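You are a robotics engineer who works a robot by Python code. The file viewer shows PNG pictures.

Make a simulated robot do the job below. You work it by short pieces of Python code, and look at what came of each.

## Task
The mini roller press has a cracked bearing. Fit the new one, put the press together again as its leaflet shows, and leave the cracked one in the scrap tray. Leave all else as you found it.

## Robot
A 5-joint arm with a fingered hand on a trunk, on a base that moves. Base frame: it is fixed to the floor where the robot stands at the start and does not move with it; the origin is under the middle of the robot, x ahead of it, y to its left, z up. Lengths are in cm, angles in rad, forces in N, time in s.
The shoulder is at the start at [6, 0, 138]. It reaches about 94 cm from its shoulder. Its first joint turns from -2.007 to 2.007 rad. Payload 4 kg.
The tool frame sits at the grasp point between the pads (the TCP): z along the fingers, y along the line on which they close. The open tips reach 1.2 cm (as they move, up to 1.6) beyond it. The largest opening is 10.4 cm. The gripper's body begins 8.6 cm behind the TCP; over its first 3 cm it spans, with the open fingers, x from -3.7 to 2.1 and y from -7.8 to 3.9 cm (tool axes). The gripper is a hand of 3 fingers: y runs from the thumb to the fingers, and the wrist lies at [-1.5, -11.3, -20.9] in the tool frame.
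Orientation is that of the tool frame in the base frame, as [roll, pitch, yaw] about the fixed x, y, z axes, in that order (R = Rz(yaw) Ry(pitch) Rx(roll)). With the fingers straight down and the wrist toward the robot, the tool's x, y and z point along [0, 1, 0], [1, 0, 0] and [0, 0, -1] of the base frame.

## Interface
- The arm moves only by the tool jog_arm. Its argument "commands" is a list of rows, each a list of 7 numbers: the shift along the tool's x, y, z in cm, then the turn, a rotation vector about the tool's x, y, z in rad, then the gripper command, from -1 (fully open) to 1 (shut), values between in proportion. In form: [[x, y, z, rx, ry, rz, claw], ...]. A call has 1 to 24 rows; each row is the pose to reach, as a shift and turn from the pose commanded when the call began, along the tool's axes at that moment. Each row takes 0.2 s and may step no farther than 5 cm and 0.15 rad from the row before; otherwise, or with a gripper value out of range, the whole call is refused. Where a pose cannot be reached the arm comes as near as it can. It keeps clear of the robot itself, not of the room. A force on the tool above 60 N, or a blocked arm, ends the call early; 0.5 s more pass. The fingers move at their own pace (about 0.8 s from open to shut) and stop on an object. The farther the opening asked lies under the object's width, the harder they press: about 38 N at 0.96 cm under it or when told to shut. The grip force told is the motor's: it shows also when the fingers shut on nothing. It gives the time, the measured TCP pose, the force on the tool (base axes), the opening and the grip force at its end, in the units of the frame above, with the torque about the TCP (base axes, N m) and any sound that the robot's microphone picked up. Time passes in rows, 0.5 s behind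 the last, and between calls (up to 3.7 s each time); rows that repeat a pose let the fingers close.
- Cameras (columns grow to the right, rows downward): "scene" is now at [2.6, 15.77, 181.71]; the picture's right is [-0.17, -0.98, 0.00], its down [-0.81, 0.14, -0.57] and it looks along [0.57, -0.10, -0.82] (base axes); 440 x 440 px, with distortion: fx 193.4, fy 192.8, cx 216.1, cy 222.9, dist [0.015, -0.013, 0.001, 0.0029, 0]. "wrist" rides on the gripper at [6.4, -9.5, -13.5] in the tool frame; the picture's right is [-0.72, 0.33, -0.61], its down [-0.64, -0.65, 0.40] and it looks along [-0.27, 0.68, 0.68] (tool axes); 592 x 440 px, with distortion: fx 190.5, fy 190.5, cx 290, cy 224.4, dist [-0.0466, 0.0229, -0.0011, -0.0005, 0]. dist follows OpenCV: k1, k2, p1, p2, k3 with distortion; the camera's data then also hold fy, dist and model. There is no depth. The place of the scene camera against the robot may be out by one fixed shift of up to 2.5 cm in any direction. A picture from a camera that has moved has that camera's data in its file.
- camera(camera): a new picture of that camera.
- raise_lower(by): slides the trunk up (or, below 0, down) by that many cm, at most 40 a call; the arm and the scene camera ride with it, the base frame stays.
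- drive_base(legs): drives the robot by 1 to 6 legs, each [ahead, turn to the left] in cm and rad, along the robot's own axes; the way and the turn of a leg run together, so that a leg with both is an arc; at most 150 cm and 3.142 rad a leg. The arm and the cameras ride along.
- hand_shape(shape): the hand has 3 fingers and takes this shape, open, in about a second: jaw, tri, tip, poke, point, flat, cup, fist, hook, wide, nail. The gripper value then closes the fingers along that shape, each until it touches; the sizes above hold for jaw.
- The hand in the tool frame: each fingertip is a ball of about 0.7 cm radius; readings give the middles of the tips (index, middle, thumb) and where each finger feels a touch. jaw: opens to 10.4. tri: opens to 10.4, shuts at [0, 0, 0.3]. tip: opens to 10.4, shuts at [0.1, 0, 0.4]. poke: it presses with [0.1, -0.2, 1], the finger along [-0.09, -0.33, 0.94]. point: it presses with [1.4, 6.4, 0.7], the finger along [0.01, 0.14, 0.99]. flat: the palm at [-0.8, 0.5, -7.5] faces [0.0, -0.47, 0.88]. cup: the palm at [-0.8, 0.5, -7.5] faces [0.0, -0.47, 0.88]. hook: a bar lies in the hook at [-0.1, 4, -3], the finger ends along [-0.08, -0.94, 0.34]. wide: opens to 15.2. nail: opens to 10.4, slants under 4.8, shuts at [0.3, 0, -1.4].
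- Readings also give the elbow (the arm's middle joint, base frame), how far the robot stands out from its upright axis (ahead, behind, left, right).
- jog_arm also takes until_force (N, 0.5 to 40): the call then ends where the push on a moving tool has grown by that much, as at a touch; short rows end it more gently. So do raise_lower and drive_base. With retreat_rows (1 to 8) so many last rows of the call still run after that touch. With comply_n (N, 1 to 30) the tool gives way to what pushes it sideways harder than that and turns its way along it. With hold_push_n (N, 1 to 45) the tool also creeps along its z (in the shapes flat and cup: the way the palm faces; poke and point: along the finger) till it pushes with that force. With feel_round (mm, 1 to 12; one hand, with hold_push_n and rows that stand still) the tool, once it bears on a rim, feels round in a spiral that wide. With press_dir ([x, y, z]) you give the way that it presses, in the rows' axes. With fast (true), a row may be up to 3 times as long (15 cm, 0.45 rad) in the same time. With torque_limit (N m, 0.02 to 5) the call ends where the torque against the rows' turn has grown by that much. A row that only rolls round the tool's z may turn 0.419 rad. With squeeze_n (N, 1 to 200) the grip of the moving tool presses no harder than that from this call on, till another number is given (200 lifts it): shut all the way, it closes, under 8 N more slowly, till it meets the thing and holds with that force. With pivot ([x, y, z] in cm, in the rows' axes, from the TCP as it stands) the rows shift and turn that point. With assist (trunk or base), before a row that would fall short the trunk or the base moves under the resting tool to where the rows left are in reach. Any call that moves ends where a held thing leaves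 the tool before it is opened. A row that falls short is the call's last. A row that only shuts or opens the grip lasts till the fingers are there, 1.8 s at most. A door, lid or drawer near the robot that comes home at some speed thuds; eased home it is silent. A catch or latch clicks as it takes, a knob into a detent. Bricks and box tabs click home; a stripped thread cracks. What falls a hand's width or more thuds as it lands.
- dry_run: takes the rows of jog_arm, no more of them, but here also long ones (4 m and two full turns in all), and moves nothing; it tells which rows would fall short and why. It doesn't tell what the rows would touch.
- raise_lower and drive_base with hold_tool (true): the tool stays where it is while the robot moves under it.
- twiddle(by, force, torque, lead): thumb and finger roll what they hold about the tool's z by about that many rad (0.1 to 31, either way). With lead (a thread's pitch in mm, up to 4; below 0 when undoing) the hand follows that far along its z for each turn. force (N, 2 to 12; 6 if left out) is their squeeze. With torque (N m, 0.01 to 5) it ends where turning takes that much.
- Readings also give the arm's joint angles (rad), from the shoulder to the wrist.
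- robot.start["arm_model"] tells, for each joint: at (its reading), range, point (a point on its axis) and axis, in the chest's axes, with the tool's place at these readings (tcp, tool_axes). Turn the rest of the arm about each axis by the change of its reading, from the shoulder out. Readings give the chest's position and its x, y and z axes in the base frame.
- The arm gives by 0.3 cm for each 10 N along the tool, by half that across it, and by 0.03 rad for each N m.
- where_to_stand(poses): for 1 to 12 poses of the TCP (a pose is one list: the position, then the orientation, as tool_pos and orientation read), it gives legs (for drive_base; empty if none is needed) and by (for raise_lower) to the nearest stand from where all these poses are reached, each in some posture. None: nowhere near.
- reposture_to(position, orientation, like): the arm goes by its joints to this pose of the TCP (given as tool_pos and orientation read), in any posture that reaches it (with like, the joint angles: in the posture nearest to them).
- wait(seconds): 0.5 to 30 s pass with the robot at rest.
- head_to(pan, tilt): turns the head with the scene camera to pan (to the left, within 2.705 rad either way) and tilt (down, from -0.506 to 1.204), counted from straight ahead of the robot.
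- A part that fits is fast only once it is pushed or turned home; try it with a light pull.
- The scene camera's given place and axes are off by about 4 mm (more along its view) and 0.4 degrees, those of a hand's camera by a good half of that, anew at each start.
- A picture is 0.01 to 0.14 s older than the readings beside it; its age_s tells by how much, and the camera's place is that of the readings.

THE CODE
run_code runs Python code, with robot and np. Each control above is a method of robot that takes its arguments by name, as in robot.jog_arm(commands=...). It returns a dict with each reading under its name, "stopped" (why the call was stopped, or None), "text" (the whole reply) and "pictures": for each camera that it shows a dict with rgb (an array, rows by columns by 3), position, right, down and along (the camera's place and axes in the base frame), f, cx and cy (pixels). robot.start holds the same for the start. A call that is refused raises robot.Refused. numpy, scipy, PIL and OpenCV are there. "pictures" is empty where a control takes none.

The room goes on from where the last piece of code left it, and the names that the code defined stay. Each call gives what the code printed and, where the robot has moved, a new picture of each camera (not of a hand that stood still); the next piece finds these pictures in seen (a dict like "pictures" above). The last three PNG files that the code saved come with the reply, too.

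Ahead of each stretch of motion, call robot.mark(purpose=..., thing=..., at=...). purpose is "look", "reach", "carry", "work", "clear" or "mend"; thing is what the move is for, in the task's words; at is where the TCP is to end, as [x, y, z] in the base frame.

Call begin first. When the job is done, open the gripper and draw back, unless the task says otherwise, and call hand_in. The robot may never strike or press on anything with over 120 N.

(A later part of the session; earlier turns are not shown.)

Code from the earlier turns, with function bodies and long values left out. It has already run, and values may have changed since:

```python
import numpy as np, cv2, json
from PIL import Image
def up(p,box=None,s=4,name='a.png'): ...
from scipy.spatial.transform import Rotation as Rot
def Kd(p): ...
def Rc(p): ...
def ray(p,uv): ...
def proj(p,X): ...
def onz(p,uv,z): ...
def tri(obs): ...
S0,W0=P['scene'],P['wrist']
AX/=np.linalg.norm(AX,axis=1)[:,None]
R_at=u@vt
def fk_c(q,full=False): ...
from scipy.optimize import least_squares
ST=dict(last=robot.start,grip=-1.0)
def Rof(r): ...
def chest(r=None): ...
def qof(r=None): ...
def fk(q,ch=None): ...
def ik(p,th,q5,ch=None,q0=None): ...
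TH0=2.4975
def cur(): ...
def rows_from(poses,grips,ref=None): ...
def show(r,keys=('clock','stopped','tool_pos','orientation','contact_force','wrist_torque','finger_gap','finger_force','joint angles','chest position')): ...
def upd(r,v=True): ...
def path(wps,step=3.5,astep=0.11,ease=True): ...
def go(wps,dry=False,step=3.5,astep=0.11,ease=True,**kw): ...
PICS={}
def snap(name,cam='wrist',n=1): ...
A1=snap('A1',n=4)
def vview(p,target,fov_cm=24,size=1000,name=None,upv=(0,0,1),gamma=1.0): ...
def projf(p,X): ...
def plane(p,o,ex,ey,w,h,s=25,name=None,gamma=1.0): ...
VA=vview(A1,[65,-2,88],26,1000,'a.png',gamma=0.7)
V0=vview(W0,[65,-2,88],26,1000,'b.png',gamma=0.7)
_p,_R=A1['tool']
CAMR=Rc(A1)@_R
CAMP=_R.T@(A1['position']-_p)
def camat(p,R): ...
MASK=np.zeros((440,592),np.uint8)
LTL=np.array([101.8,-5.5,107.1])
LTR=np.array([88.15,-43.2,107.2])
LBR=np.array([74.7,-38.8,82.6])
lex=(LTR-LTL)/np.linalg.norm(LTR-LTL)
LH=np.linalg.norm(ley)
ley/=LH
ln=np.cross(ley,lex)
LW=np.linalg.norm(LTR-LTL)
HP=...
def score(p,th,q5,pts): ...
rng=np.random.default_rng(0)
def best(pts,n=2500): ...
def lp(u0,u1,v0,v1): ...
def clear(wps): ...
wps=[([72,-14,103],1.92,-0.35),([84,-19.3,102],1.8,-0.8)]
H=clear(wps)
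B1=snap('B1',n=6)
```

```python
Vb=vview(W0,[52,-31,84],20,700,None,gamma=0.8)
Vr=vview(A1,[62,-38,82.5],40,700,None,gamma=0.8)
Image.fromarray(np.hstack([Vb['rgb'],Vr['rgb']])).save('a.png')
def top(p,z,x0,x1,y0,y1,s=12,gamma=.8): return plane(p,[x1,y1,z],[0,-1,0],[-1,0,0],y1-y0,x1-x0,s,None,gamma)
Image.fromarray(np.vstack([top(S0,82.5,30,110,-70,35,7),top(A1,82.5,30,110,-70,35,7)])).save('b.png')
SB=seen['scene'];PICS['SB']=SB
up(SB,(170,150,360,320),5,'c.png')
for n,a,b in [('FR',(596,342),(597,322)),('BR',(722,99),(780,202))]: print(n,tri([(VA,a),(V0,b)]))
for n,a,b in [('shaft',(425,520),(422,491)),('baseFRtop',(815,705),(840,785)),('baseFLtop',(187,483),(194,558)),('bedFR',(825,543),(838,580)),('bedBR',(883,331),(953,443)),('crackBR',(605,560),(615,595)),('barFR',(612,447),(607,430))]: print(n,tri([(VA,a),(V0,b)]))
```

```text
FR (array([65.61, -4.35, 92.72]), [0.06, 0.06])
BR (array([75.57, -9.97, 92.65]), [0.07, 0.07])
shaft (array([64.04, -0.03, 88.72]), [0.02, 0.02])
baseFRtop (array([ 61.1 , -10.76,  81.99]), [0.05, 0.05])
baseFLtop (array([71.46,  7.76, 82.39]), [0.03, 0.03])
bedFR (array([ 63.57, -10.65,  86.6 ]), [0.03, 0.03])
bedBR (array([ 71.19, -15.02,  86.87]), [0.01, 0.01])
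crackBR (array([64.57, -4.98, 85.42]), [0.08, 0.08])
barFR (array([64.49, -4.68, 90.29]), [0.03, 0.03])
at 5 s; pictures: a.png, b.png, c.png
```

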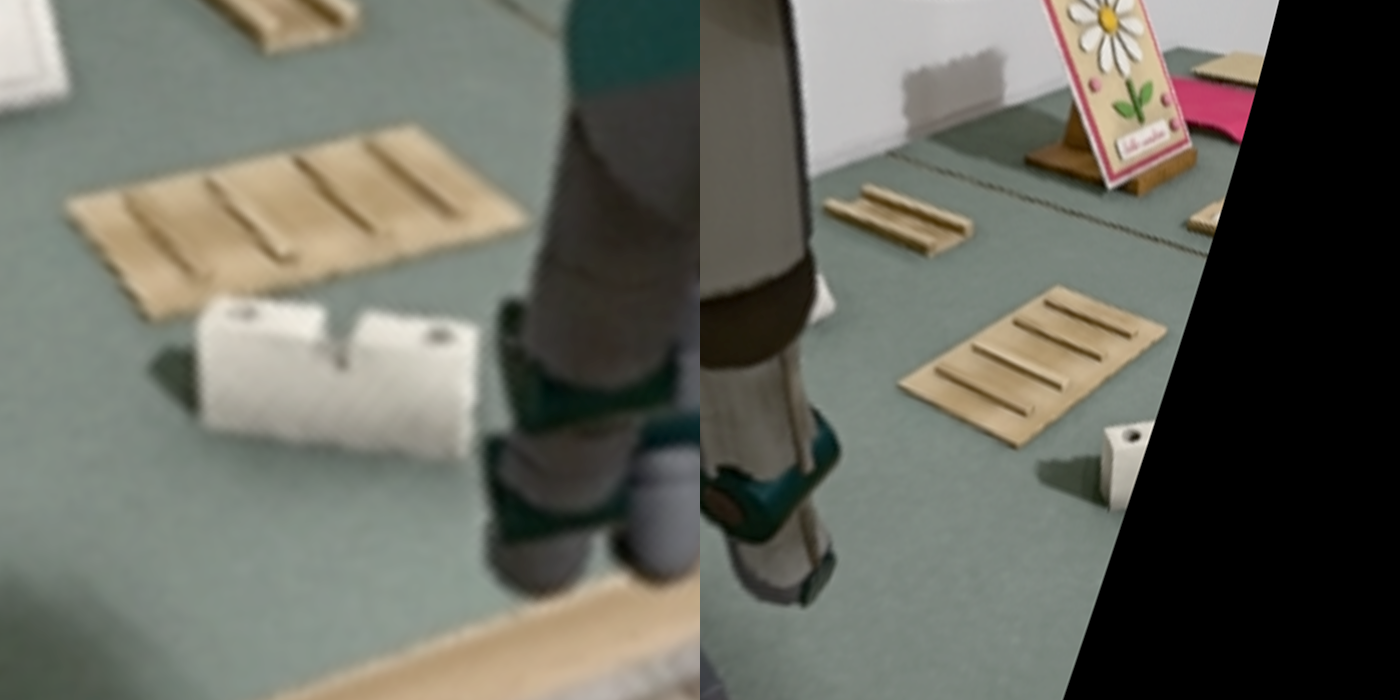

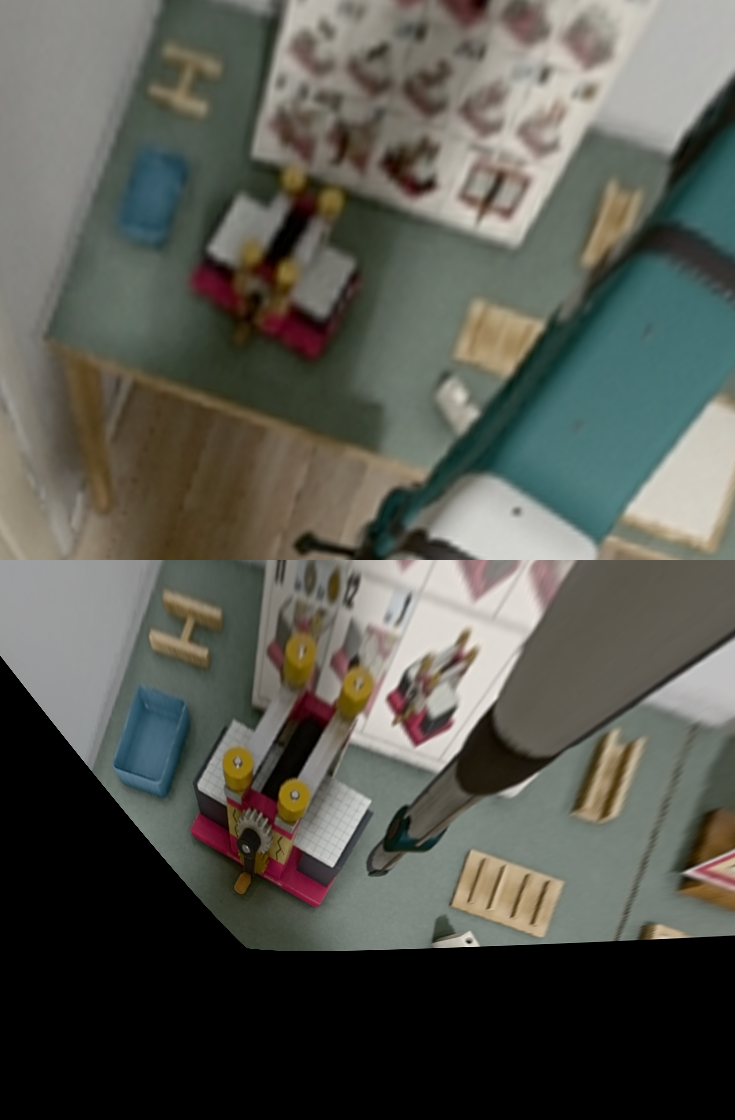

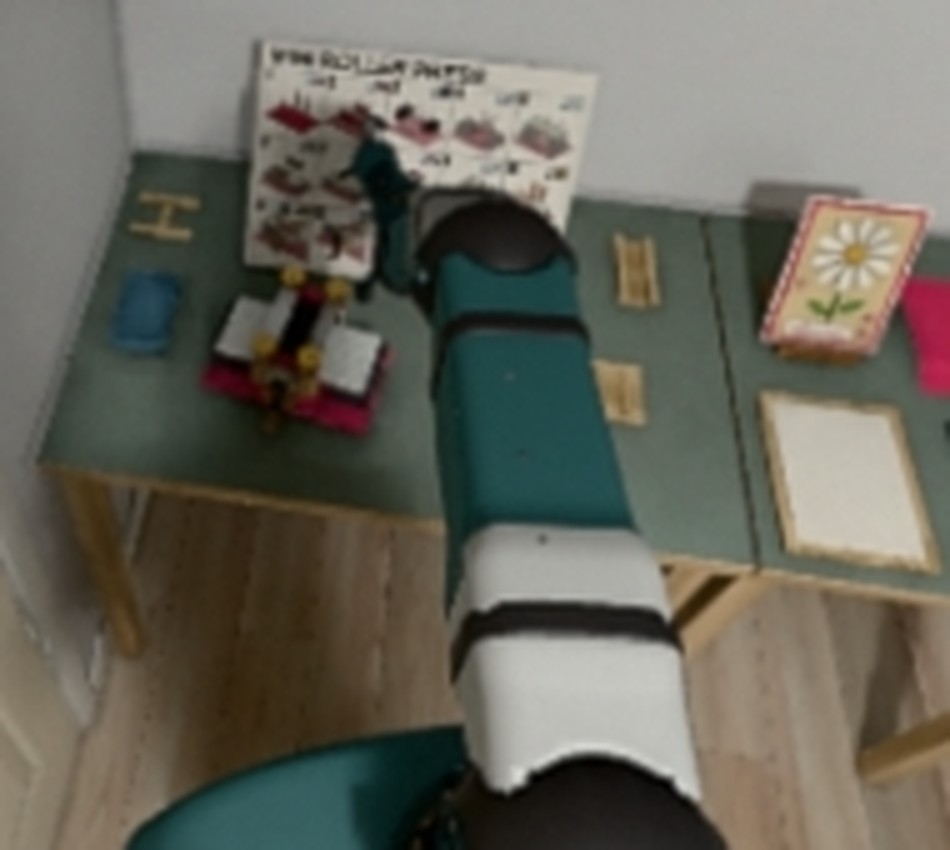

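```python
wps=[([77,-14.5,98.5],TH0,0)]
H=clear(wps); print('min z',H[...,2].min(0),'leaflet',((H-LTL)@ln).min(0))
robot.mark(purpose='look',thing='mini roller press',at=[77,-14.5,98.5])
r=go([([80,-17,102],2.15,-0.35)]+wps)
C1=snap('C1',n=6)
robot.mark(purpose='look',thing='new bearing',at=[55,-35,94])
r=go([([68,-23,98],TH0,0),([55,-35,94],TH0,0)])
C2=snap('C2',n=6)
up(C1,None,2,'a.png');up(C2,None,2,'b.png')
```

```text
min z [ 98.19  98.09  98.26 103.49 102.42 107.49 107.49 102.57 111.75] leaflet [ 5.7   5.76 10.28  9.37 15.38 14.55 13.88 23.67 31.88]
{'clock': 8.0, 'stopped': None, 'tool_pos': [76.94, -14.73, 98.09], 'orientation': [-3.14, -0.001, 1.346], 'contact_force': [-0.5, 0.0, -0.3], 'wrist_torque': [0.0, 0.01, 0.0], 'finger_gap': 10.38, 'finger_force': 0.0, 'joint angles': [0.225, 1.337, 0.0, 1.045, 0.0, 0.115, -0.002], 'chest position': [-0.06, 0.05, 137.96]}
{'clock': 10.9, 'stopped': None, 'tool_pos': [54.9, -35.25, 93.64], 'orientation': [-3.141, 0.001, 0.925], 'contact_force': [0.7, 0.9, -0.7], 'wrist_torque': [0.0, 0.03, -0.05], 'finger_gap': 10.38, 'finger_force': 0.0, 'joint angles': [0.649, 1.208, 0.0, 1.58, 0.0, -0.291, -0.002], 'chest position': [-0.06, 0.03, 137.96]}
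at 11 s; pictures: scene, wrist, a.png, b.png
```

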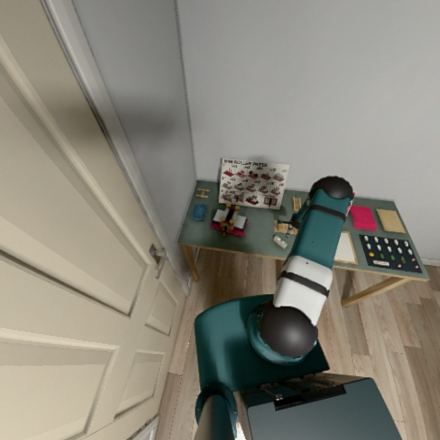

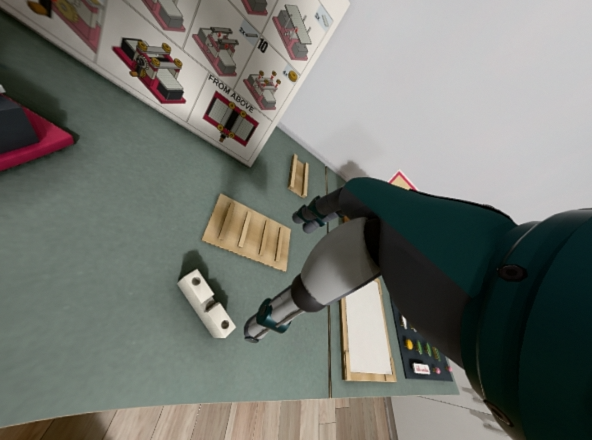

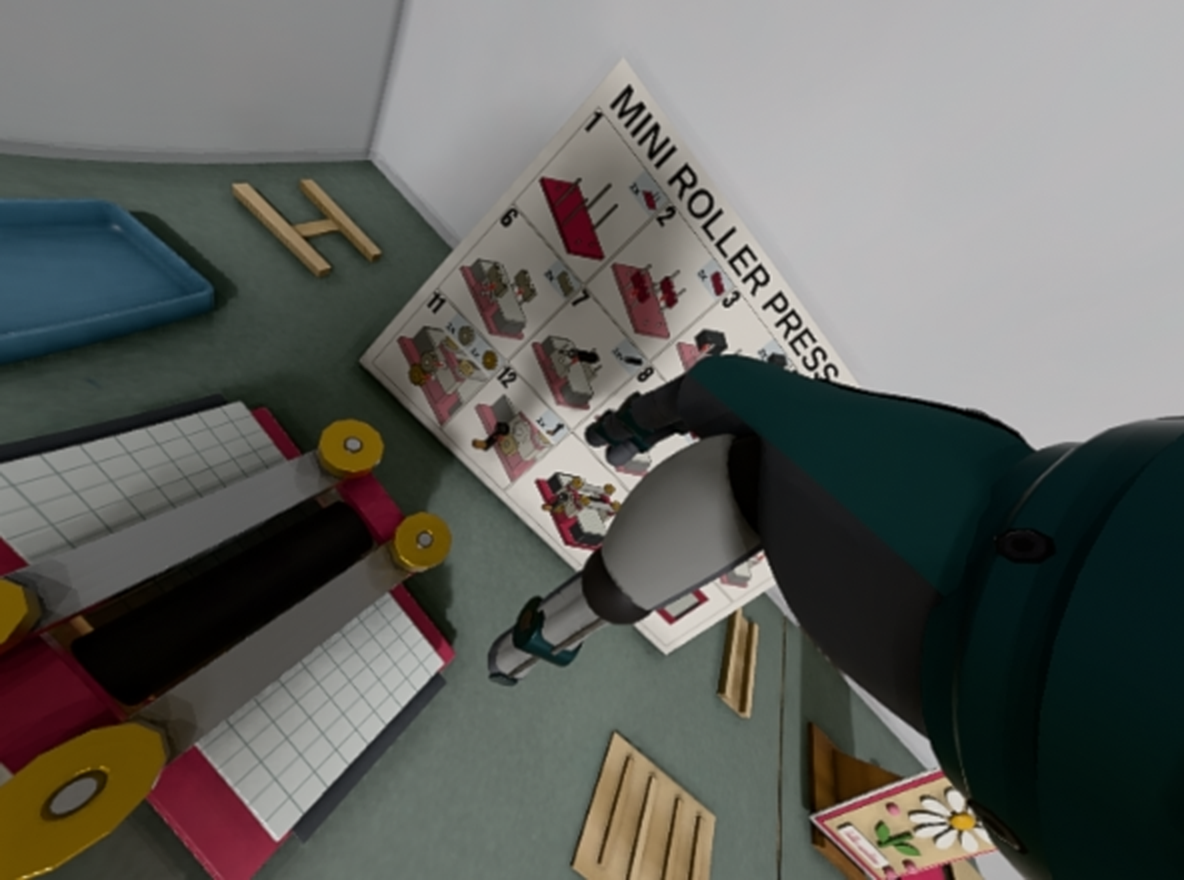

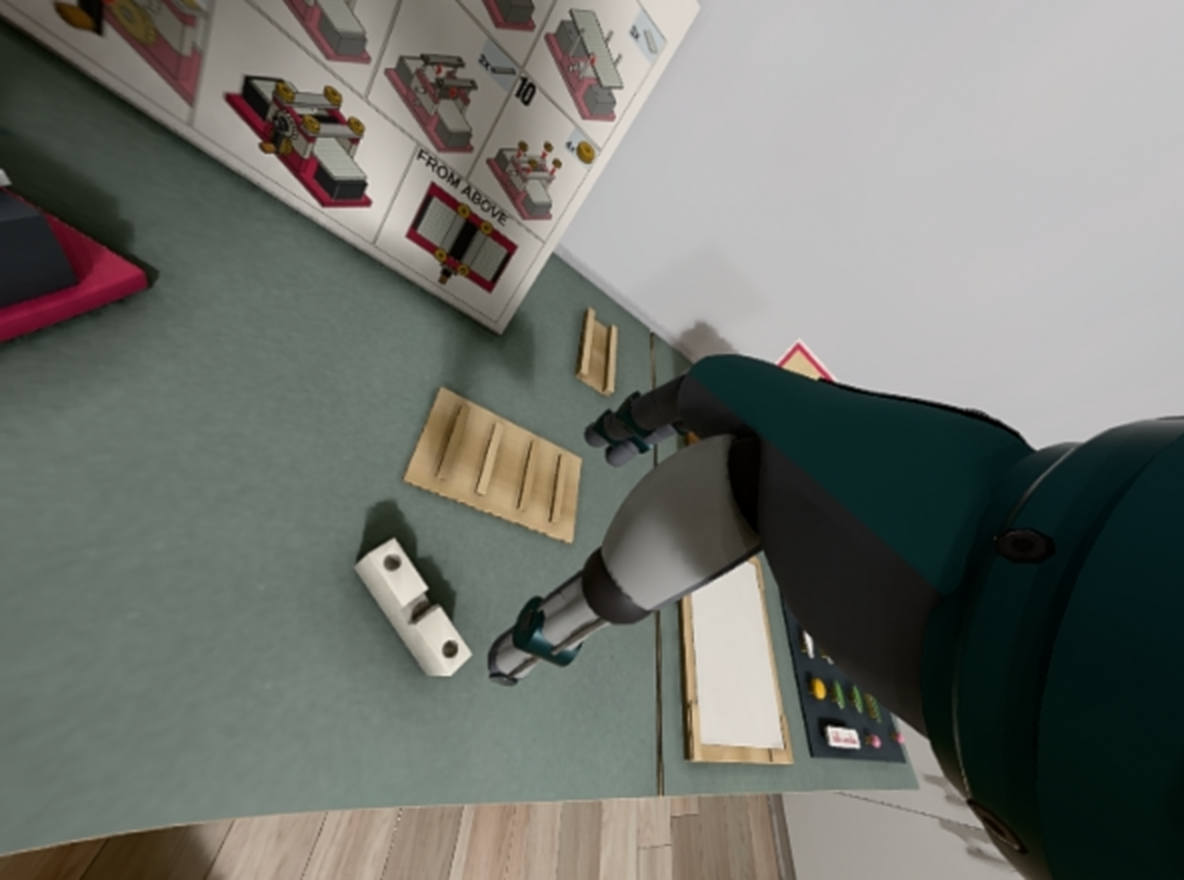

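```python
def crop(p,c,half=30,s=8,marks=None,gamma=0.8,label=None):
    x0=int(round(c[0]))-half;y0=int(round(c[1]))-half
    M=np.array([[1/s,0,x0+0.5/s-0.5],[0,1/s,y0+0.5/s-0.5]])
    im=cv2.warpAffine(p['rgb'],M,(2*half*s,2*half*s),flags=cv2.INTER_CUBIC|cv2.WARP_INVERSE_MAP)
    im=(255*(im/255.)**gamma).astype(np.uint8).copy()
    st=10 if half>15 else 5
    for x in range((x0//st+1)*st,x0+2*half,st):
        X=int((x-x0+.5)*s);cv2.line(im,(X,0),(X,8),(0,255,255),1);cv2.putText(im,str(x),(X-12,20),0,.4,(0,255,255),1)
    for y in range((y0//st+1)*st,y0+2*half,st):
        Y=int((y-y0+.5)*s);cv2.line(im,(0,Y),(8,Y),(0,255,255),1);cv2.putText(im,str(y),(10,Y+4),0,.4,(0,255,255),1)
    if marks is not None:
        for m in marks:
            if np.all(np.abs(m)<1e4): cv2.drawMarker(im,(int((m[0]-x0+.5)*s),int((m[1]-y0+.5)*s)),(0,255,0),0,7,1)
    if label: cv2.putText(im,label,(5,im.shape[0]-6),0,.5,(255,255,255),1)
    return im
def sheet(ims,cols,name):
    h=max(i.shape[0] for i in ims);w=max(i.shape[1] for i in ims);rows=-(-len(ims)//cols)
    o=np.zeros((rows*h,cols*w,3),np.uint8)
    for k,i in enumerate(ims): o[k//cols*h:k//cols*h+i.shape[0],k%cols*w:k%cols*w+i.shape[1]]=i
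    Image.fromarray(o).save(name)
def vp(V,p,uv): o,v=ray(V,uv); return projf(p,o+v*20)[0]
obs=dict(
 sFR=[(A1,vp(VA,A1,(596,342))),(W0,vp(V0,W0,(597,322))),(C1,(37.7,396.5))],
 sBR=[(A1,vp(VA,A1,(722,99))),(W0,vp(V0,W0,(780,202))),(C1,(212.2,269.5))],
 sBL=[(A1,vp(VA,A1,(540,64))),(C1,(176.2,221.8))],
 rackFL=[(A1,(299.7,384)),(C1,(285.5,432)),(C2,(201.5,239.3)),(W0,(289.3,161.5))],
 rackBL=[(A1,(303.7,340.5)),(C1,(307,365)),(C2,(220.7,193.5)),(W0,(294,145))],
 rackFR=[(A1,(354.5,430.5)),(C2,(286,271.3)),(W0,(328.7,191.5))],
 leafBR=[(A1,(315,317)),(C1,(332.5,327)),(C2,(250,166.5)),(W0,(305,135))],
 baseBR=[(C1,(227,328)),(C2,(73,137))],
 h1=[(C2,(196,281)),(W0,vp(Vb,W0,(242,313))),(A1,(317,430.5))],
 h2=[(C2,(224.7,324.3)),(W0,vp(Vb,W0,(440,335)))],
)
for k,o in obs.items(): print(k,tri(o))
sheet([crop(C2,(207,303),42,8),crop(C1,(195,250),42,8),crop(A1,(155,275),42,8),crop(A1,(222,228),42,8)],2,'a.png')
```

```text
sFR (array([66.  , -4.46, 92.48]), [0.14, 0.12, 0.14])
sBR (array([ 75.71, -10.08,  92.6 ]), [0.13, 0.07, 0.15])
sBL (array([78.86, -5.09, 92.23]), [0.09, 0.09])
rackFL (array([ 61.76, -31.52,  80.8 ]), [0.15, 0.08, 0.23, 0.25])
rackBL (array([ 70.19, -34.73,  80.64]), [0.1, 0.07, 0.07, 0.07])
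rackFR (array([ 56.75, -45.76,  80.71]), [0.21, 0.13, 0.15])
leafBR (array([ 77.84, -40.68,  81.07]), [0.16, 0.1, 0.09, 0.09])
baseBR (array([ 72.38, -17.67,  81.91]), [0.02, 0.02])
h1 (array([ 55.32, -30.06,  84.2 ]), [0.12, 0.14, 0.11])
h2 (array([ 50.4 , -33.12,  84.27]), [0.04, 0.04])
at 11 s; pictures: a.png
```

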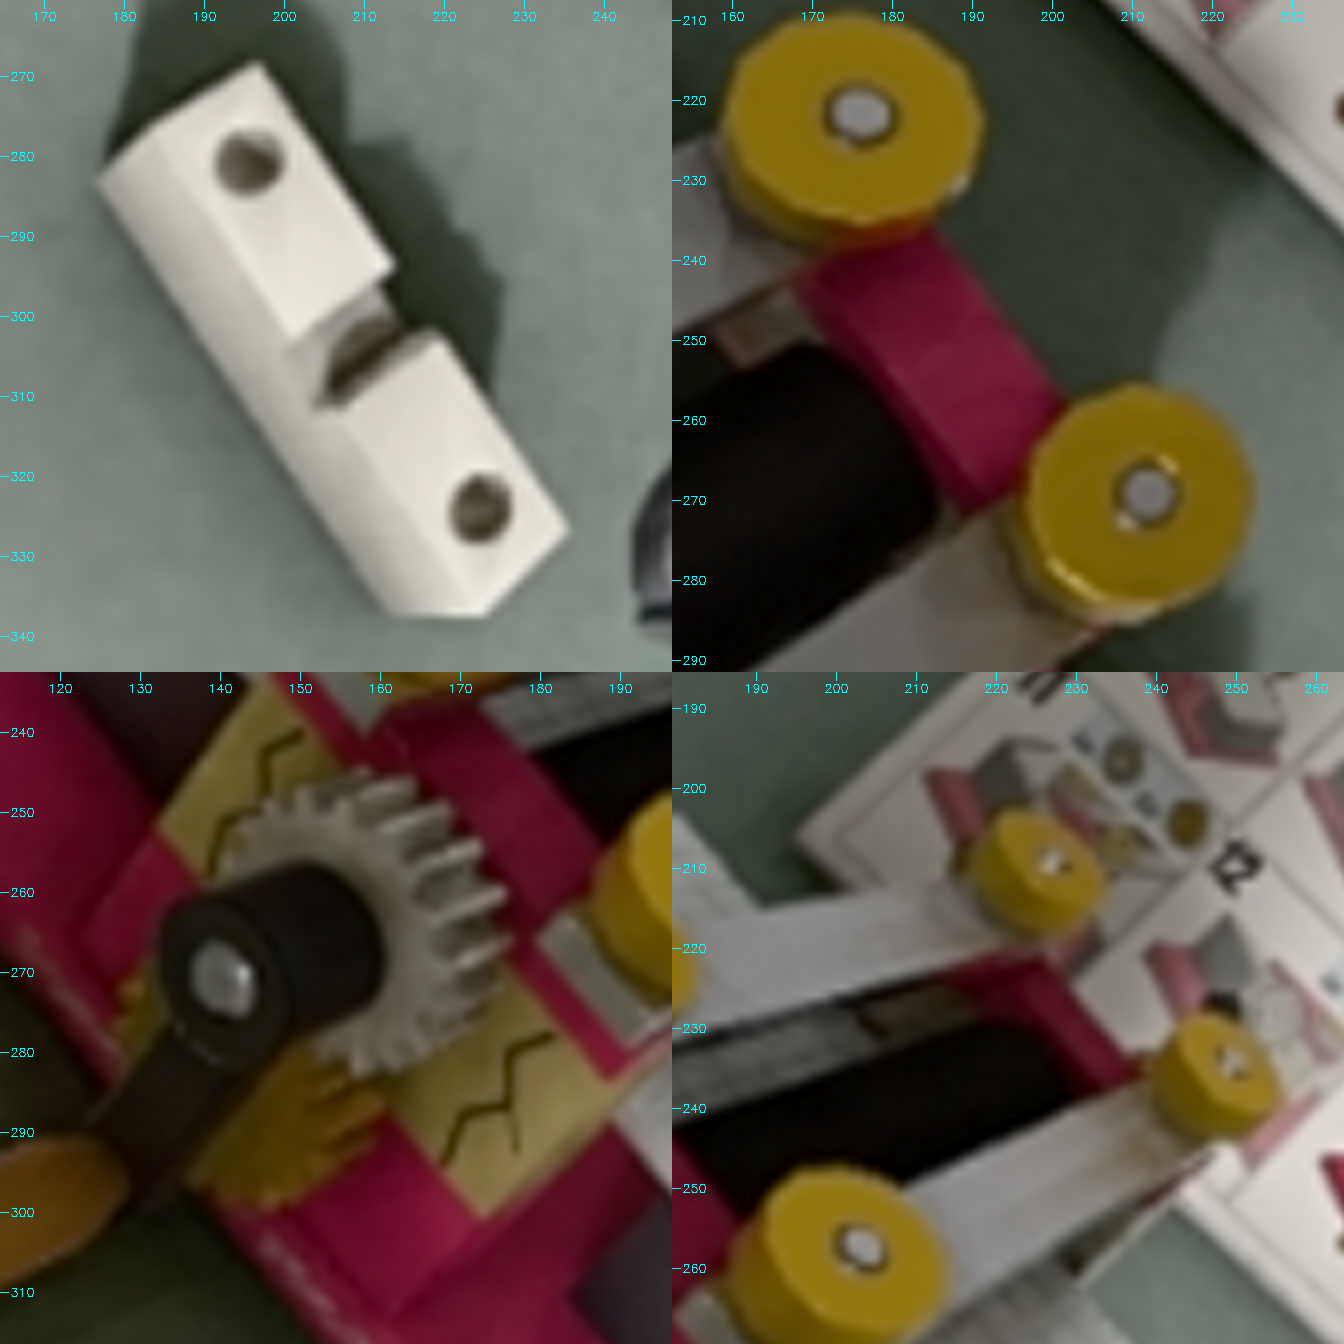

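```python
import time
ZT=80.6
print('edge',[onz(C2,uv,ZT) for uv in ((5,425.5),(200,404.5),(330,398),(458,394))])
print('leg foot',onz(W0,(232,288),0),onz(W0,(245,291),0),onz(W0,(53,228),0))
print('tray',[onz(A1,uv,ZT+1.6) for uv in ((42,152),(82,187),(153,178),(128,153))], [onz(C1,uv,ZT+1.6) for uv in ((55,100),(106,143))])
print('tray tri',tri([(A1,(153,178)),(C1,(106,143))]),tri([(A1,(128,153)),(C1,(55,100))]))
A_T=R_at.T@AX[4]
def ori_for(p,hd,ch=None,q0=None,tilt=0.):
    """(th,q5) that puts tool y level along heading hd at position p"""
    def f(x):
        q,ok=ik(p,x[0],x[1],ch,q0); y=fk(q,ch)[1][:,1]
        return [y[2]-np.sin(tilt),np.angle(np.exp(1j*(np.arctan2(y[1],y[0])-hd)))]
    s=least_squares(f,[TH0-0.05,-0.2]); q,ok=ik(p,*s.x,ch,q0); R=fk(q,ch)[1]
    return s.x[0],s.x[1],ok,np.degrees(np.arcsin(-R[2,0])),q
def mkch(x,y,h,z): return np.array([x,y,z]),Rot.from_euler('z',h).as_matrix()
for bx,by in ((8,-35),(10,-35),(10,-38),(12,-36),(9,-32)):
    ch=mkch(bx,by,0,120); print(bx,by)
    for n,p,hd in (('new',(52.9,-31.6,83.5),31.9),('front',(67.4,-2,89),60),('bar',(72.3,-4.8,91),60),('rear',(77.3,-7.6,90),60)):
        o=ori_for(p,np.radians(hd),ch); print('  ',n,np.round(o[:2],3),o[2],round(o[3],1),o[4])
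for z in (120,114,110):
  ch=mkch(10,-35,0,z)
  print(z,[(th,ik((84,14,84.5),th,-0.6,ch)[1]) for th in (2.4,2.3,2.2,2.1,2.0,1.9,1.8)])
```

```text
edge [array([ 47.4 , -19.77,  80.6 ]), array([ 43.15, -31.6 ,  80.6 ]), array([ 36.69, -50.49,  80.6 ]), array([  18.97, -101.63,   80.6 ])]
leg foot [ 42.22 -48.68   0.  ] [ 40.22 -56.7    0.  ] [67.9  24.87  0.  ]
tray [array([80.4 , 18.86, 82.2 ]), array([77.85, 12.74, 82.2 ]), array([90.18,  8.8 , 82.2 ]), array([92.99, 15.36, 82.2 ])] [array([92.22, 15.19, 82.2 ]), array([90.13,  8.57, 82.2 ])]
tray tri (array([90.27,  8.74, 82.08]), [0.1, 0.1]) (array([91.79, 14.86, 82.84]), [0.11, 0.11])
8 -35
   new [ 2.41 -0.58] True 21.5 [-0.1   0.87  2.44 -0.9  -0.58]
   front [ 2.4  -0.62] True 23.1 [-0.57  0.91  1.73 -0.24 -0.62]
   bar [ 2.36 -0.71] True 27.6 [-0.5   0.91  1.65 -0.21 -0.72]
   rear [ 2.31 -0.81] True 32.3 [-0.43  1.    1.53 -0.22 -0.81]
10 -35
   new [ 2.41 -0.57] True 21.2 [-0.11  0.87  2.49 -0.95 -0.57]
   front [ 2.4  -0.59] True 22.2 [-0.58  0.88  1.79 -0.26 -0.6 ]
   bar [ 2.37 -0.7 ] True 26.7 [-0.51  0.88  1.72 -0.23 -0.7 ]
   rear [ 2.32 -0.79] True 31.4 [-0.44  0.96  1.61 -0.25 -0.79]
10 -38
   new [ 2.44 -0.48] True 17.4 [-0.18  0.86  2.47 -0.89 -0.48]
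   front [ 2.42 -0.55] True 20.1 [-0.62  0.91  1.71 -0.2  -0.55]
   bar [ 2.39 -0.64] True 24.3 [-0.55  0.91  1.64 -0.16 -0.64]
   rear [ 2.35 -0.74] True 28.8 [-0.48  0.99  1.53 -0.17 -0.74]
12 -36
   new [ 2.42 -0.53] True 19.5 [-0.14  0.87  2.54 -0.99 -0.53]
   front [ 2.42 -0.56] True 20.5 [-0.61  0.86  1.82 -0.27 -0.56]
   bar [ 2.38 -0.66] True 24.9 [-0.54  0.86  1.76 -0.24 -0.66]
   rear [ 2.34 -0.76] True 29.6 [-0.47  0.93  1.65 -0.25 -0.76]
9 -32
   new [ 2.38 -0.67] True 25.5 [-0.04  0.89  2.48 -1.   -0.67]
   front [ 2.38 -0.66] True 25.0 [-0.54  0.87  1.83 -0.32 -0.66]
   bar [ 2.34 -0.76] True 29.8 [-0.46  0.87  1.76 -0.29 -0.76]
   rear [ 2.29 -0.86] True 34.8 [-0.4   0.96  1.64 -0.31 -0.86]
120 [(2.4, np.False_), (2.3, np.False_), (2.2, np.True_), (2.1, np.True_), (2.0, np.True_), (1.9, np.True_), (1.8, np.True_)]
114 [(2.4, np.False_), (2.3, np.True_), (2.2, np.True_), (2.1, np.True_), (2.0, np.True_), (1.9, np.True_), (1.8, np.True_)]
110 [(2.4, np.False_), (2.3, np.True_), (2.2, np.True_), (2.1, np.True_), (2.0, np.True_), (1.9, np.True_), (1.8, np.True_)]
at 11 s; pictures: none, as the robot has not moved
```

```python
robot.mark(purpose='reach',thing='mini roller press (stand for the work)',at=[56,-47,102])
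r=go([([49,-3,112],TH0,0)])
r=upd(robot.drive_base(legs=[[0,-1.265],[32.9,0],[0,0.915]]))
print(r['text'])
```

```text
{'clock': 14.7, 'stopped': None, 'tool_pos': [48.89, -2.86, 112.41], 'orientation': [3.14, 0.0, 1.467], 'contact_force': [0.1, -0.2, 0.2], 'wrist_torque': [-0.01, -0.04, -0.03], 'finger_gap': 10.38, 'finger_force': 0.1, 'joint angles': [0.103, 0.469, 0.0, 2.409, 0.0, -0.382, 0.0], 'chest position': [-0.07, 0.06, 137.96]}
{'clock': 22.5, 'stopped': None, 'tool_pos': [53.7, -50.74, 112.24], 'orientation': [-3.14, -0.001, 1.108], 'contact_force': [0.3, 0.3, -0.1], 'wrist_torque': [0.03, 0.02, -0.02], 'finger_gap': 10.38, 'finger_force': 0.0, 'joint angles': [0.103, 0.468, 0.0, 2.407, 0.0, -0.377, 0.0], 'chest position': [9.06, -30.83, 137.96]}
clock: 22.5
tool_pos: [53.7, -50.74, 112.24]
orientation: [-3.14, -0.001, 1.108]
contact_force: [0.3, 0.3, -0.1]
wrist_torque: [0.03, 0.02, -0.02]
finger_gap: 10.38
finger_force: 0.0
shape: jaw
fingertips: [[0.67, 5.74, 0.31], [-1.1, 5.89, 0.3], [0.0, -5.96, 0.29]]
joint angles: [0.103, 0.468, 0.0, 2.407, 0.0, -0.377, 0.0]
elbow: [31.31, -41.29, 166.59]
trunk travel left (down, up): [-89.3, 9.7]
robot x, y, heading: [9.26, -30.84, -0.362]
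stands out: [56.4, 28.6, 32.6, 32.6]
chest position: [9.06, -30.83, 137.96]
chest axes: [[0.9361, -0.3518, -0.0001], [0.3518, 0.9361, 0.0001], [0.0, -0.0001, 1.0]]
head pan, tilt: [-0.175, 0.958]
at 23 s; pictures: scene, wrist
```

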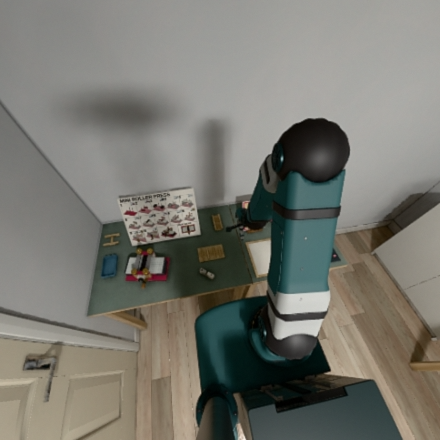

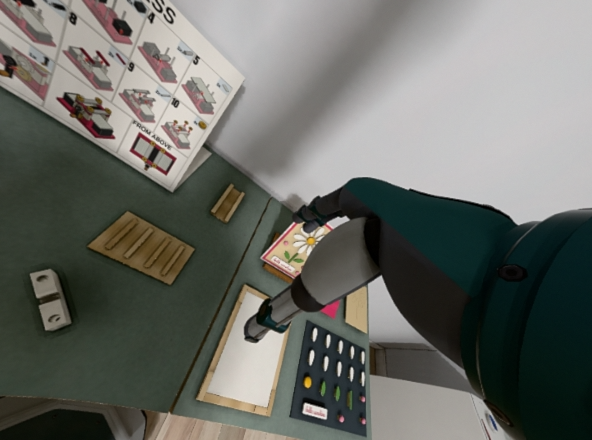

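```python
D1=snap('D1',n=6)
PTS={k:tri(o)[0] for k,o in obs.items()}
ks=['h1','h2','rackFL','rackBL','rackFR','leafBR']
uv=projf(D1,np.array([PTS[k] for k in ks]));print(uv)
sheet([crop(D1,u,20,10,[u],label=k) for k,u in zip(ks,uv)],3,'a.png')
for z in (138,128):
  c,A=chest(); ch=(np.array([c[0],c[1],z]),A)
  for n,p,hd in (('new',(52.9,-31.6,83.5),31.9),('front',(67.4,-2,89),60),('bar',(72.3,-4.8,91),60),('rear',(77.3,-7.6,90),60)):
        o=ori_for(p,np.radians(hd),ch); print('  ',n,np.round(o[:2],3),o[2],round(o[3],1),o[4])
```

```text
[[ 41.46 279.3 ]
 [ 53.06 319.12]
 [ 85.93 246.13]
 [128.29 211.92]
 [170.3  284.86]
 [171.18 192.3 ]]
   new [ 2.39 -0.64] True 24.2 [-0.42  1.47  2.04 -1.12 -0.64]
   front [ 2.38 -0.65] True 24.4 [-0.91  1.36  1.5  -0.47 -0.65]
   bar [ 2.34 -0.75] True 29.1 [-0.83  1.35  1.44 -0.44 -0.75]
   rear [ 2.29 -0.84] True 34.0 [-0.77  1.43  1.28 -0.42 -0.84]
   new [ 2.39 -0.64] True 24.2 [-0.42  1.16  2.3  -1.08 -0.64]
   front [ 2.38 -0.65] True 24.4 [-0.91  1.08  1.7  -0.4  -0.65]
   bar [ 2.34 -0.75] True 29.1 [-0.83  1.08  1.63 -0.37 -0.75]
   rear [ 2.29 -0.84] True 34.0 [-0.77  1.16  1.5  -0.37 -0.84]
at 23 s; pictures: a.png
```

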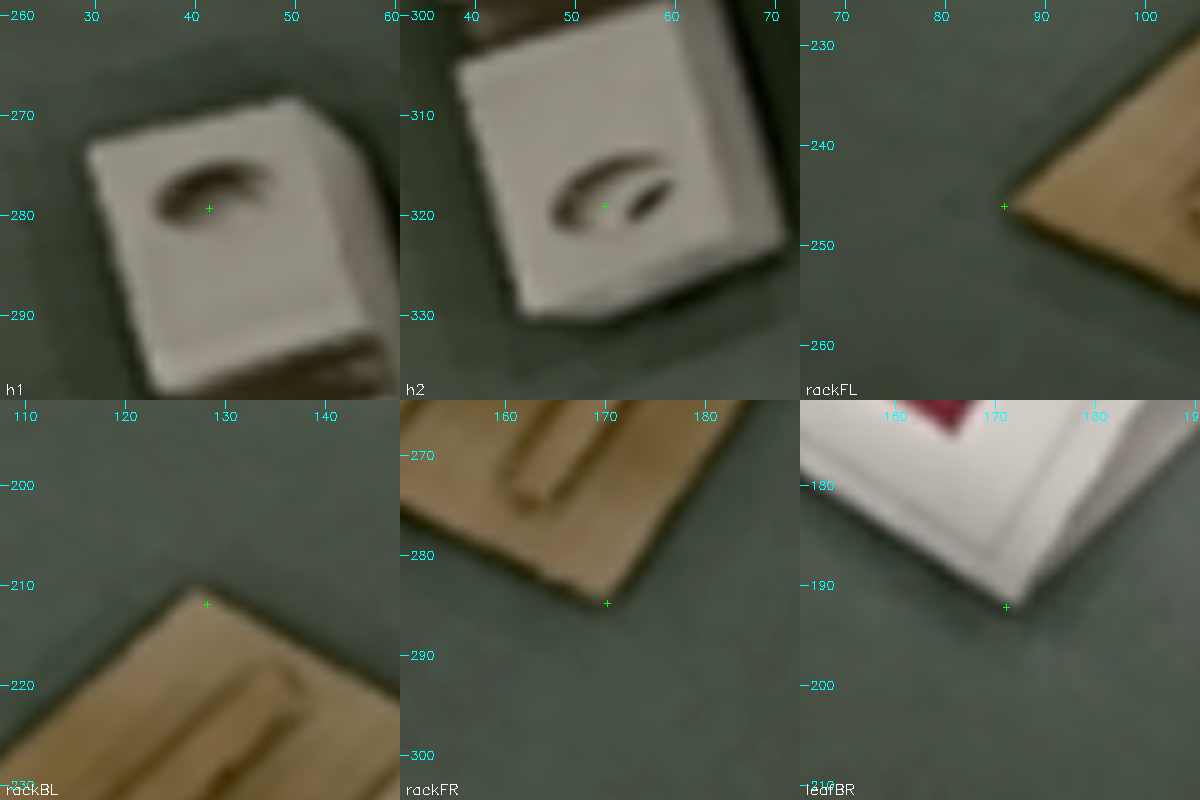

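```python
robot.mark(purpose='reach',thing='front right thumb nut',at=[66,-4.5,96])
r=upd(robot.hand_shape(shape='tip'));print(r['fingertips'])
ST['grip']=-1
r=go([([62,-27,102],TH0,0,-0.5),([63.5,-13,97],TH0,0,0.1)])
print(r['fingertips'])
D2=snap('D2',n=6)
up(D2,None,2,'a.png')
```

```text
{'clock': 23.4, 'stopped': None, 'tool_pos': [53.69, -50.75, 112.24], 'orientation': [-3.14, -0.001, 1.108], 'contact_force': [-0.1, -0.3, -0.6], 'wrist_torque': [0.0, 0.03, -0.02], 'finger_gap': 10.32, 'finger_force': 0.1, 'joint angles': [0.103, 0.468, 0.0, 2.407, 0.0, -0.377, 0.0], 'chest position': [9.06, -30.81, 137.96]}
[[0.07, 5.8, 0.22], [-0.93, -0.3, -4.49], [0.0, -5.96, 0.29]]
{'clock': 26.7, 'stopped': None, 'tool_pos': [63.73, -12.84, 97.0], 'orientation': [-3.137, 0.001, 1.931], 'contact_force': [0.3, 0.2, 1.3], 'wrist_torque': [0.01, 0.0, 0.0], 'finger_gap': 4.44, 'finger_force': 0.0, 'joint angles': [-0.721, 1.037, 0.0, 1.906, 0.0, -0.442, 0.002], 'chest position': [9.07, -30.79, 137.96]}
[[0.02, 2.74, 0.43], [-0.94, -0.47, -4.86], [-0.07, -2.97, 0.28]]
at 27 s; pictures: scene, wrist, a.png
```

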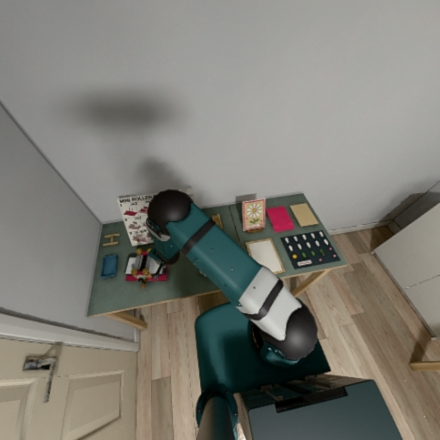

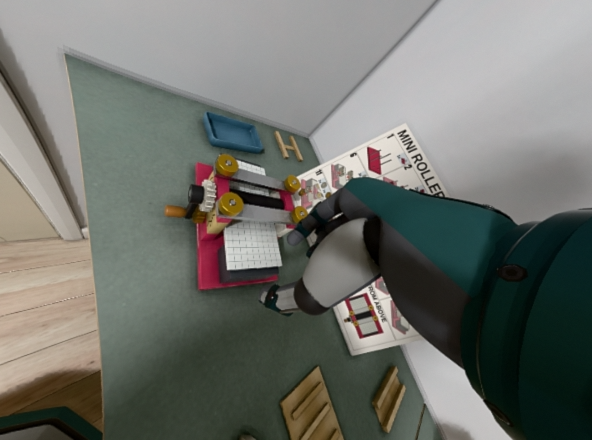

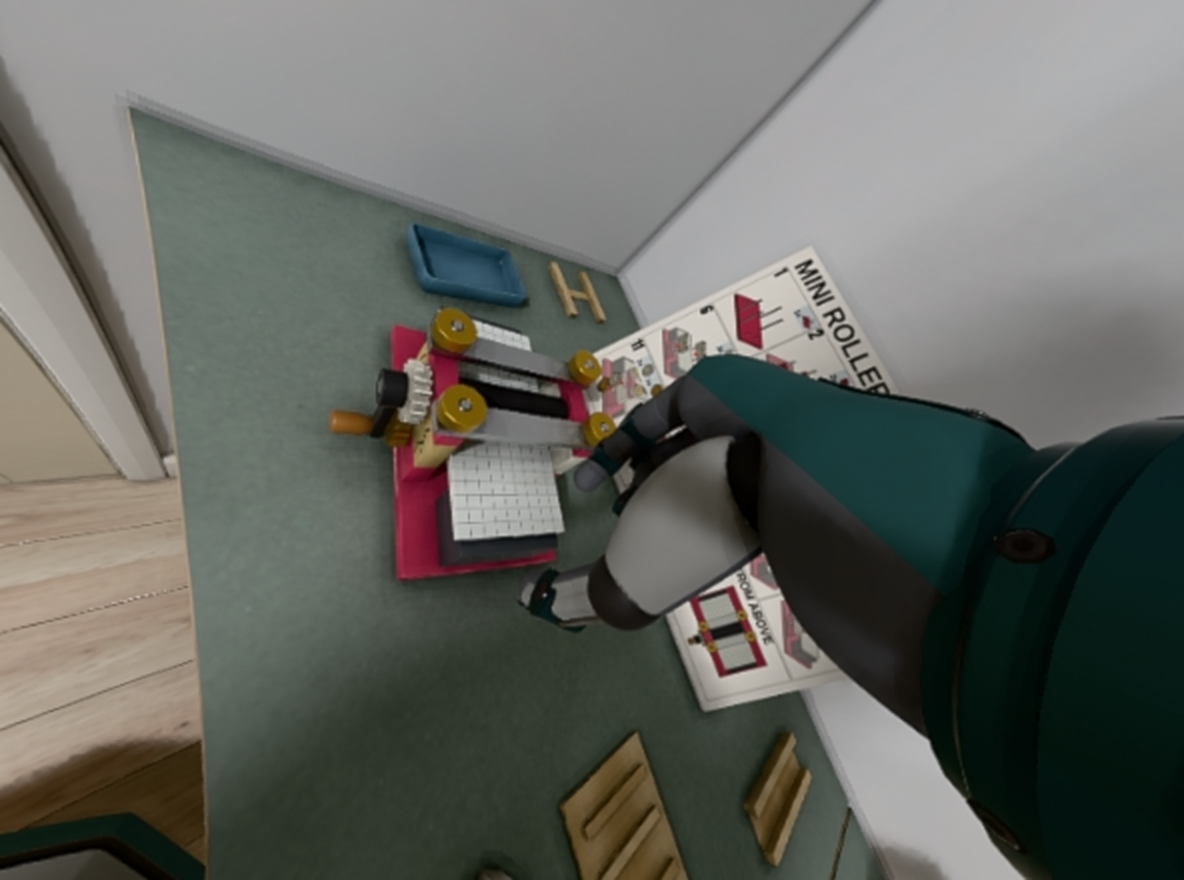

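```python
def Box(c,h,R=None,name=''): return dict(t='b',c=np.array(c,float),h=np.array(h,float),R=np.eye(3) if R is None else R,name=name)
def Cyl(c,r,hl,R=None,name='',hole=False): return dict(t='c',c=np.array(c,float),r=r,hl=hl,R=np.eye(3) if R is None else R,name=name,hole=hole)
RX=np.array([[0,0,1.],[0,1,0],[-1,0,0]])  # local z -> x
def xf(prs,p,R):
    o=[]
    for a in prs: b=dict(a);b['c']=p+R@a['c'];b['R']=R@a['R'];o.append(b)
    return o
def Rz(a): c,s=np.cos(a),np.sin(a); return np.array([[c,-s,0],[s,c,0],[0,0,1.]])
def edge_pts(a,cam,ts=None):
    """points and tangents of a primitive's edges"""
    P=[];T=[]
    if a['t']=='b':
        n=a.setdefault('n',[8,8,8])
        for k in range(3):
            i,j=(k+1)%3,(k+2)%3; t=np.linspace(-1,1,n[k]+2)[1:-1]
            for si in (-1,1):
                for sj in (-1,1):
                    X=np.zeros((n[k],3));X[:,k]=t*a['h'][k];X[:,i]=si*a['h'][i];X[:,j]=sj*a['h'][j];P.append(X);T.append(np.tile(np.eye(3)[k],(n[k],1)))
    else:
        n=20;an=np.arange(n)*2*np.pi/n
        for s in (-1,1):
            P.append(np.c_[a['r']*np.cos(an),a['r']*np.sin(an),np.full(n,s*a['hl'])]);T.append(np.c_[-np.sin(an),np.cos(an),np.zeros(n)])
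        if not a['hole']:
            o=a['R'].T@(cam-a['c']);d=np.hypot(o[0],o[1]);b=np.arctan2(o[1],o[0]);g=np.arccos(min(1,a['r']/d));m=a.get('m',5)
            for s in (-1,1):
                P.append(np.c_[np.full(m,a['r']*np.cos(b+s*g)),np.full(m,a['r']*np.sin(b+s*g)),np.linspace(-1,1,m+2)[1:-1]*a['hl']]);T.append(np.tile([0,0,1.],(m,1)))
    P=np.vstack(P);T=np.vstack(T)
    return a['c']+P@a['R'].T,T@a['R'].T
def hidden(X,cam,prs,eps=0.02):
    H=np.zeros(len(X),bool)
    for a in prs:
        if a.get('hole'): continue
        o=a['R'].T@(cam-a['c']);d=(X-cam)@a['R'];d=np.where(np.abs(d)<1e-9,1e-9,d)
        if a['t']=='b':
            h=a['h']-eps;t1=(-h-o)/d;t2=(h-o)/d;lo=np.minimum(t1,t2).max(1);hi=np.maximum(t1,t2).min(1)
        else:
            r=a['r']-eps;A=d[:,0]**2+d[:,1]**2;B=d[:,0]*o[0]+d[:,1]*o[1];C=o[0]**2+o[1]**2-r*r;D=B*B-A*C
            s=np.sqrt(np.maximum(D,0));t1=(-a['hl']+eps-o[2])/d[:,2];t2=(a['hl']-eps-o[2])/d[:,2]
            lo=np.maximum((-B-s)/A,np.minimum(t1,t2));hi=np.where(D>0,np.minimum((-B+s)/A,np.maximum(t1,t2)),-9)
        H|=(lo<hi)&(lo<1)&(hi>0)
    return H
def all_edges(prs,cam):
    E=[edge_pts(a,cam) for a in prs]
    return np.vstack([e[0] for e in E]),np.vstack([e[1] for e in E]),np.concatenate([np.full(len(e[0]),i) for i,e in enumerate(E)])
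def dense(prs):
    o=[]
    for a in prs:
        b=dict(a)
        if b['t']=='b': b['n']=[max(2,int(h*2/0.35)) for h in b['h']]
        else: b['m']=max(3,int(b['hl']*2/0.35))
        o.append(b)
    return o
def overlay(p,prs,target,fov=24,size=900,gamma=0.7,dots=True):
    V=vview(p,target,fov,size,None,gamma=gamma);im=V['rgb'].copy()
    if dots:
        X,T,I=all_edges(dense(prs),p['position']);v=~hidden(X,p['position'],prs)
        for u in projf(V,X[v]):
            if 0<=u[0]<size and 0<=u[1]<size: cv2.circle(im,(int(u[0]*16),int(u[1]*16)),20,(0,255,0),-1,cv2.LINE_AA,4)
    return im
G=dict(x=72.4,y=-4.8,yaw=np.radians(-30),zt=80.6,bu=6.5,bv=10.6,zb=1.3,su=5.65,sv=2.9,tu=0.8,lv=3.85,z1=4.8,z2=8.3,z3=9.4,z4=10.0,z5=11.3,z6=11.8,rn=1.4,rs=0.3,baru=6.6,barv=0.9,bedu=4.5,bedv=9.4,zbed=6.05,tbed=0.3,supu=4.6,sv0=5.0,sv1=10.0,zr=7.7,rr=1.4,ru=4.6,shf=-9.6,hub0=-8.0,hub1=-9.3,rh=1.05,g0=-6.8,g1=-7.6,rg=2.15,bedo=0.0)
def BB(u0,u1,v0,v1,z0,z1,name): return Box([(u0+u1)/2,(v0+v1)/2,(z0+z1)/2],[abs(u1-u0)/2,abs(v1-v0)/2,abs(z1-z0)/2],name=name)
def press(g,skip=()):
    o=[BB(-g['bu'],g['bu'],-g['bv'],g['bv'],0,g['zb'],'base'),BB(-g['bedu'],g['bedu'],-g['bedv']+g['bedo'],g['bedv']+g['bedo'],g['zbed']-g['tbed'],g['zbed'],'bed')]
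    for s,n in ((-1,'F'),(1,'B')):
        u0,u1=s*g['su']-g['tu'],s*g['su']+g['tu']
        o+=[BB(u0,u1,-g['lv'],g['lv'],g['zb'],g['z1'],'low'+n),BB(u0,u1,-g['lv'],g['lv'],g['z1'],g['z2'],'brg'+n),BB(u0,u1,-g['lv'],g['lv'],g['z2'],g['z3'],'cap'+n)]
        for t,m in ((-1,'R'),(1,'L')):
            o+=[Cyl([s*g['su'],t*g['sv'],(g['z4']+g['z5'])/2],g['rn'],(g['z5']-g['z4'])/2,name='nut'+n+m),Cyl([s*g['su'],t*g['sv'],(g['zb']+g['z6'])/2],g['rs'],(g['z6']-g['zb'])/2,name='stud'+n+m)]
    for t,m in ((-1,'R'),(1,'L')):
        o+=[BB(-g['baru'],g['baru'],t*g['sv']-g['barv'],t*g['sv']+g['barv'],g['z3'],g['z4'],'bar'+m),BB(-g['supu'],g['supu'],t*g['sv0'],t*g['sv1'],g['zb'],g['zbed']-g['tbed'],'sup'+m)]
    o+=[Cyl([0,0,g['zr']],g['rr'],g['ru'],RX,'roller'),Cyl([(g['hub0']+g['hub1'])/2,0,g['zr']],g['rh'],abs(g['hub0']-g['hub1'])/2,RX,'hub'),Cyl([(g['g0']+g['g1'])/2,0,g['zr']],g['rg'],abs(g['g0']-g['g1'])/2,RX,'gear')]
    o=[a for a in o if a['name'] not in skip]
    return xf(o,np.array([g['x'],g['y'],g['zt']]),Rz(g['yaw']))
C0=[70,-3.5,87]
sheet([overlay(p,press(G),C0,f,750) for p,f in ((A1,25),(D2,25),(C1,25),(W0,25))],2,'a.png')
```

```text
at 27 s; pictures: a.png
```

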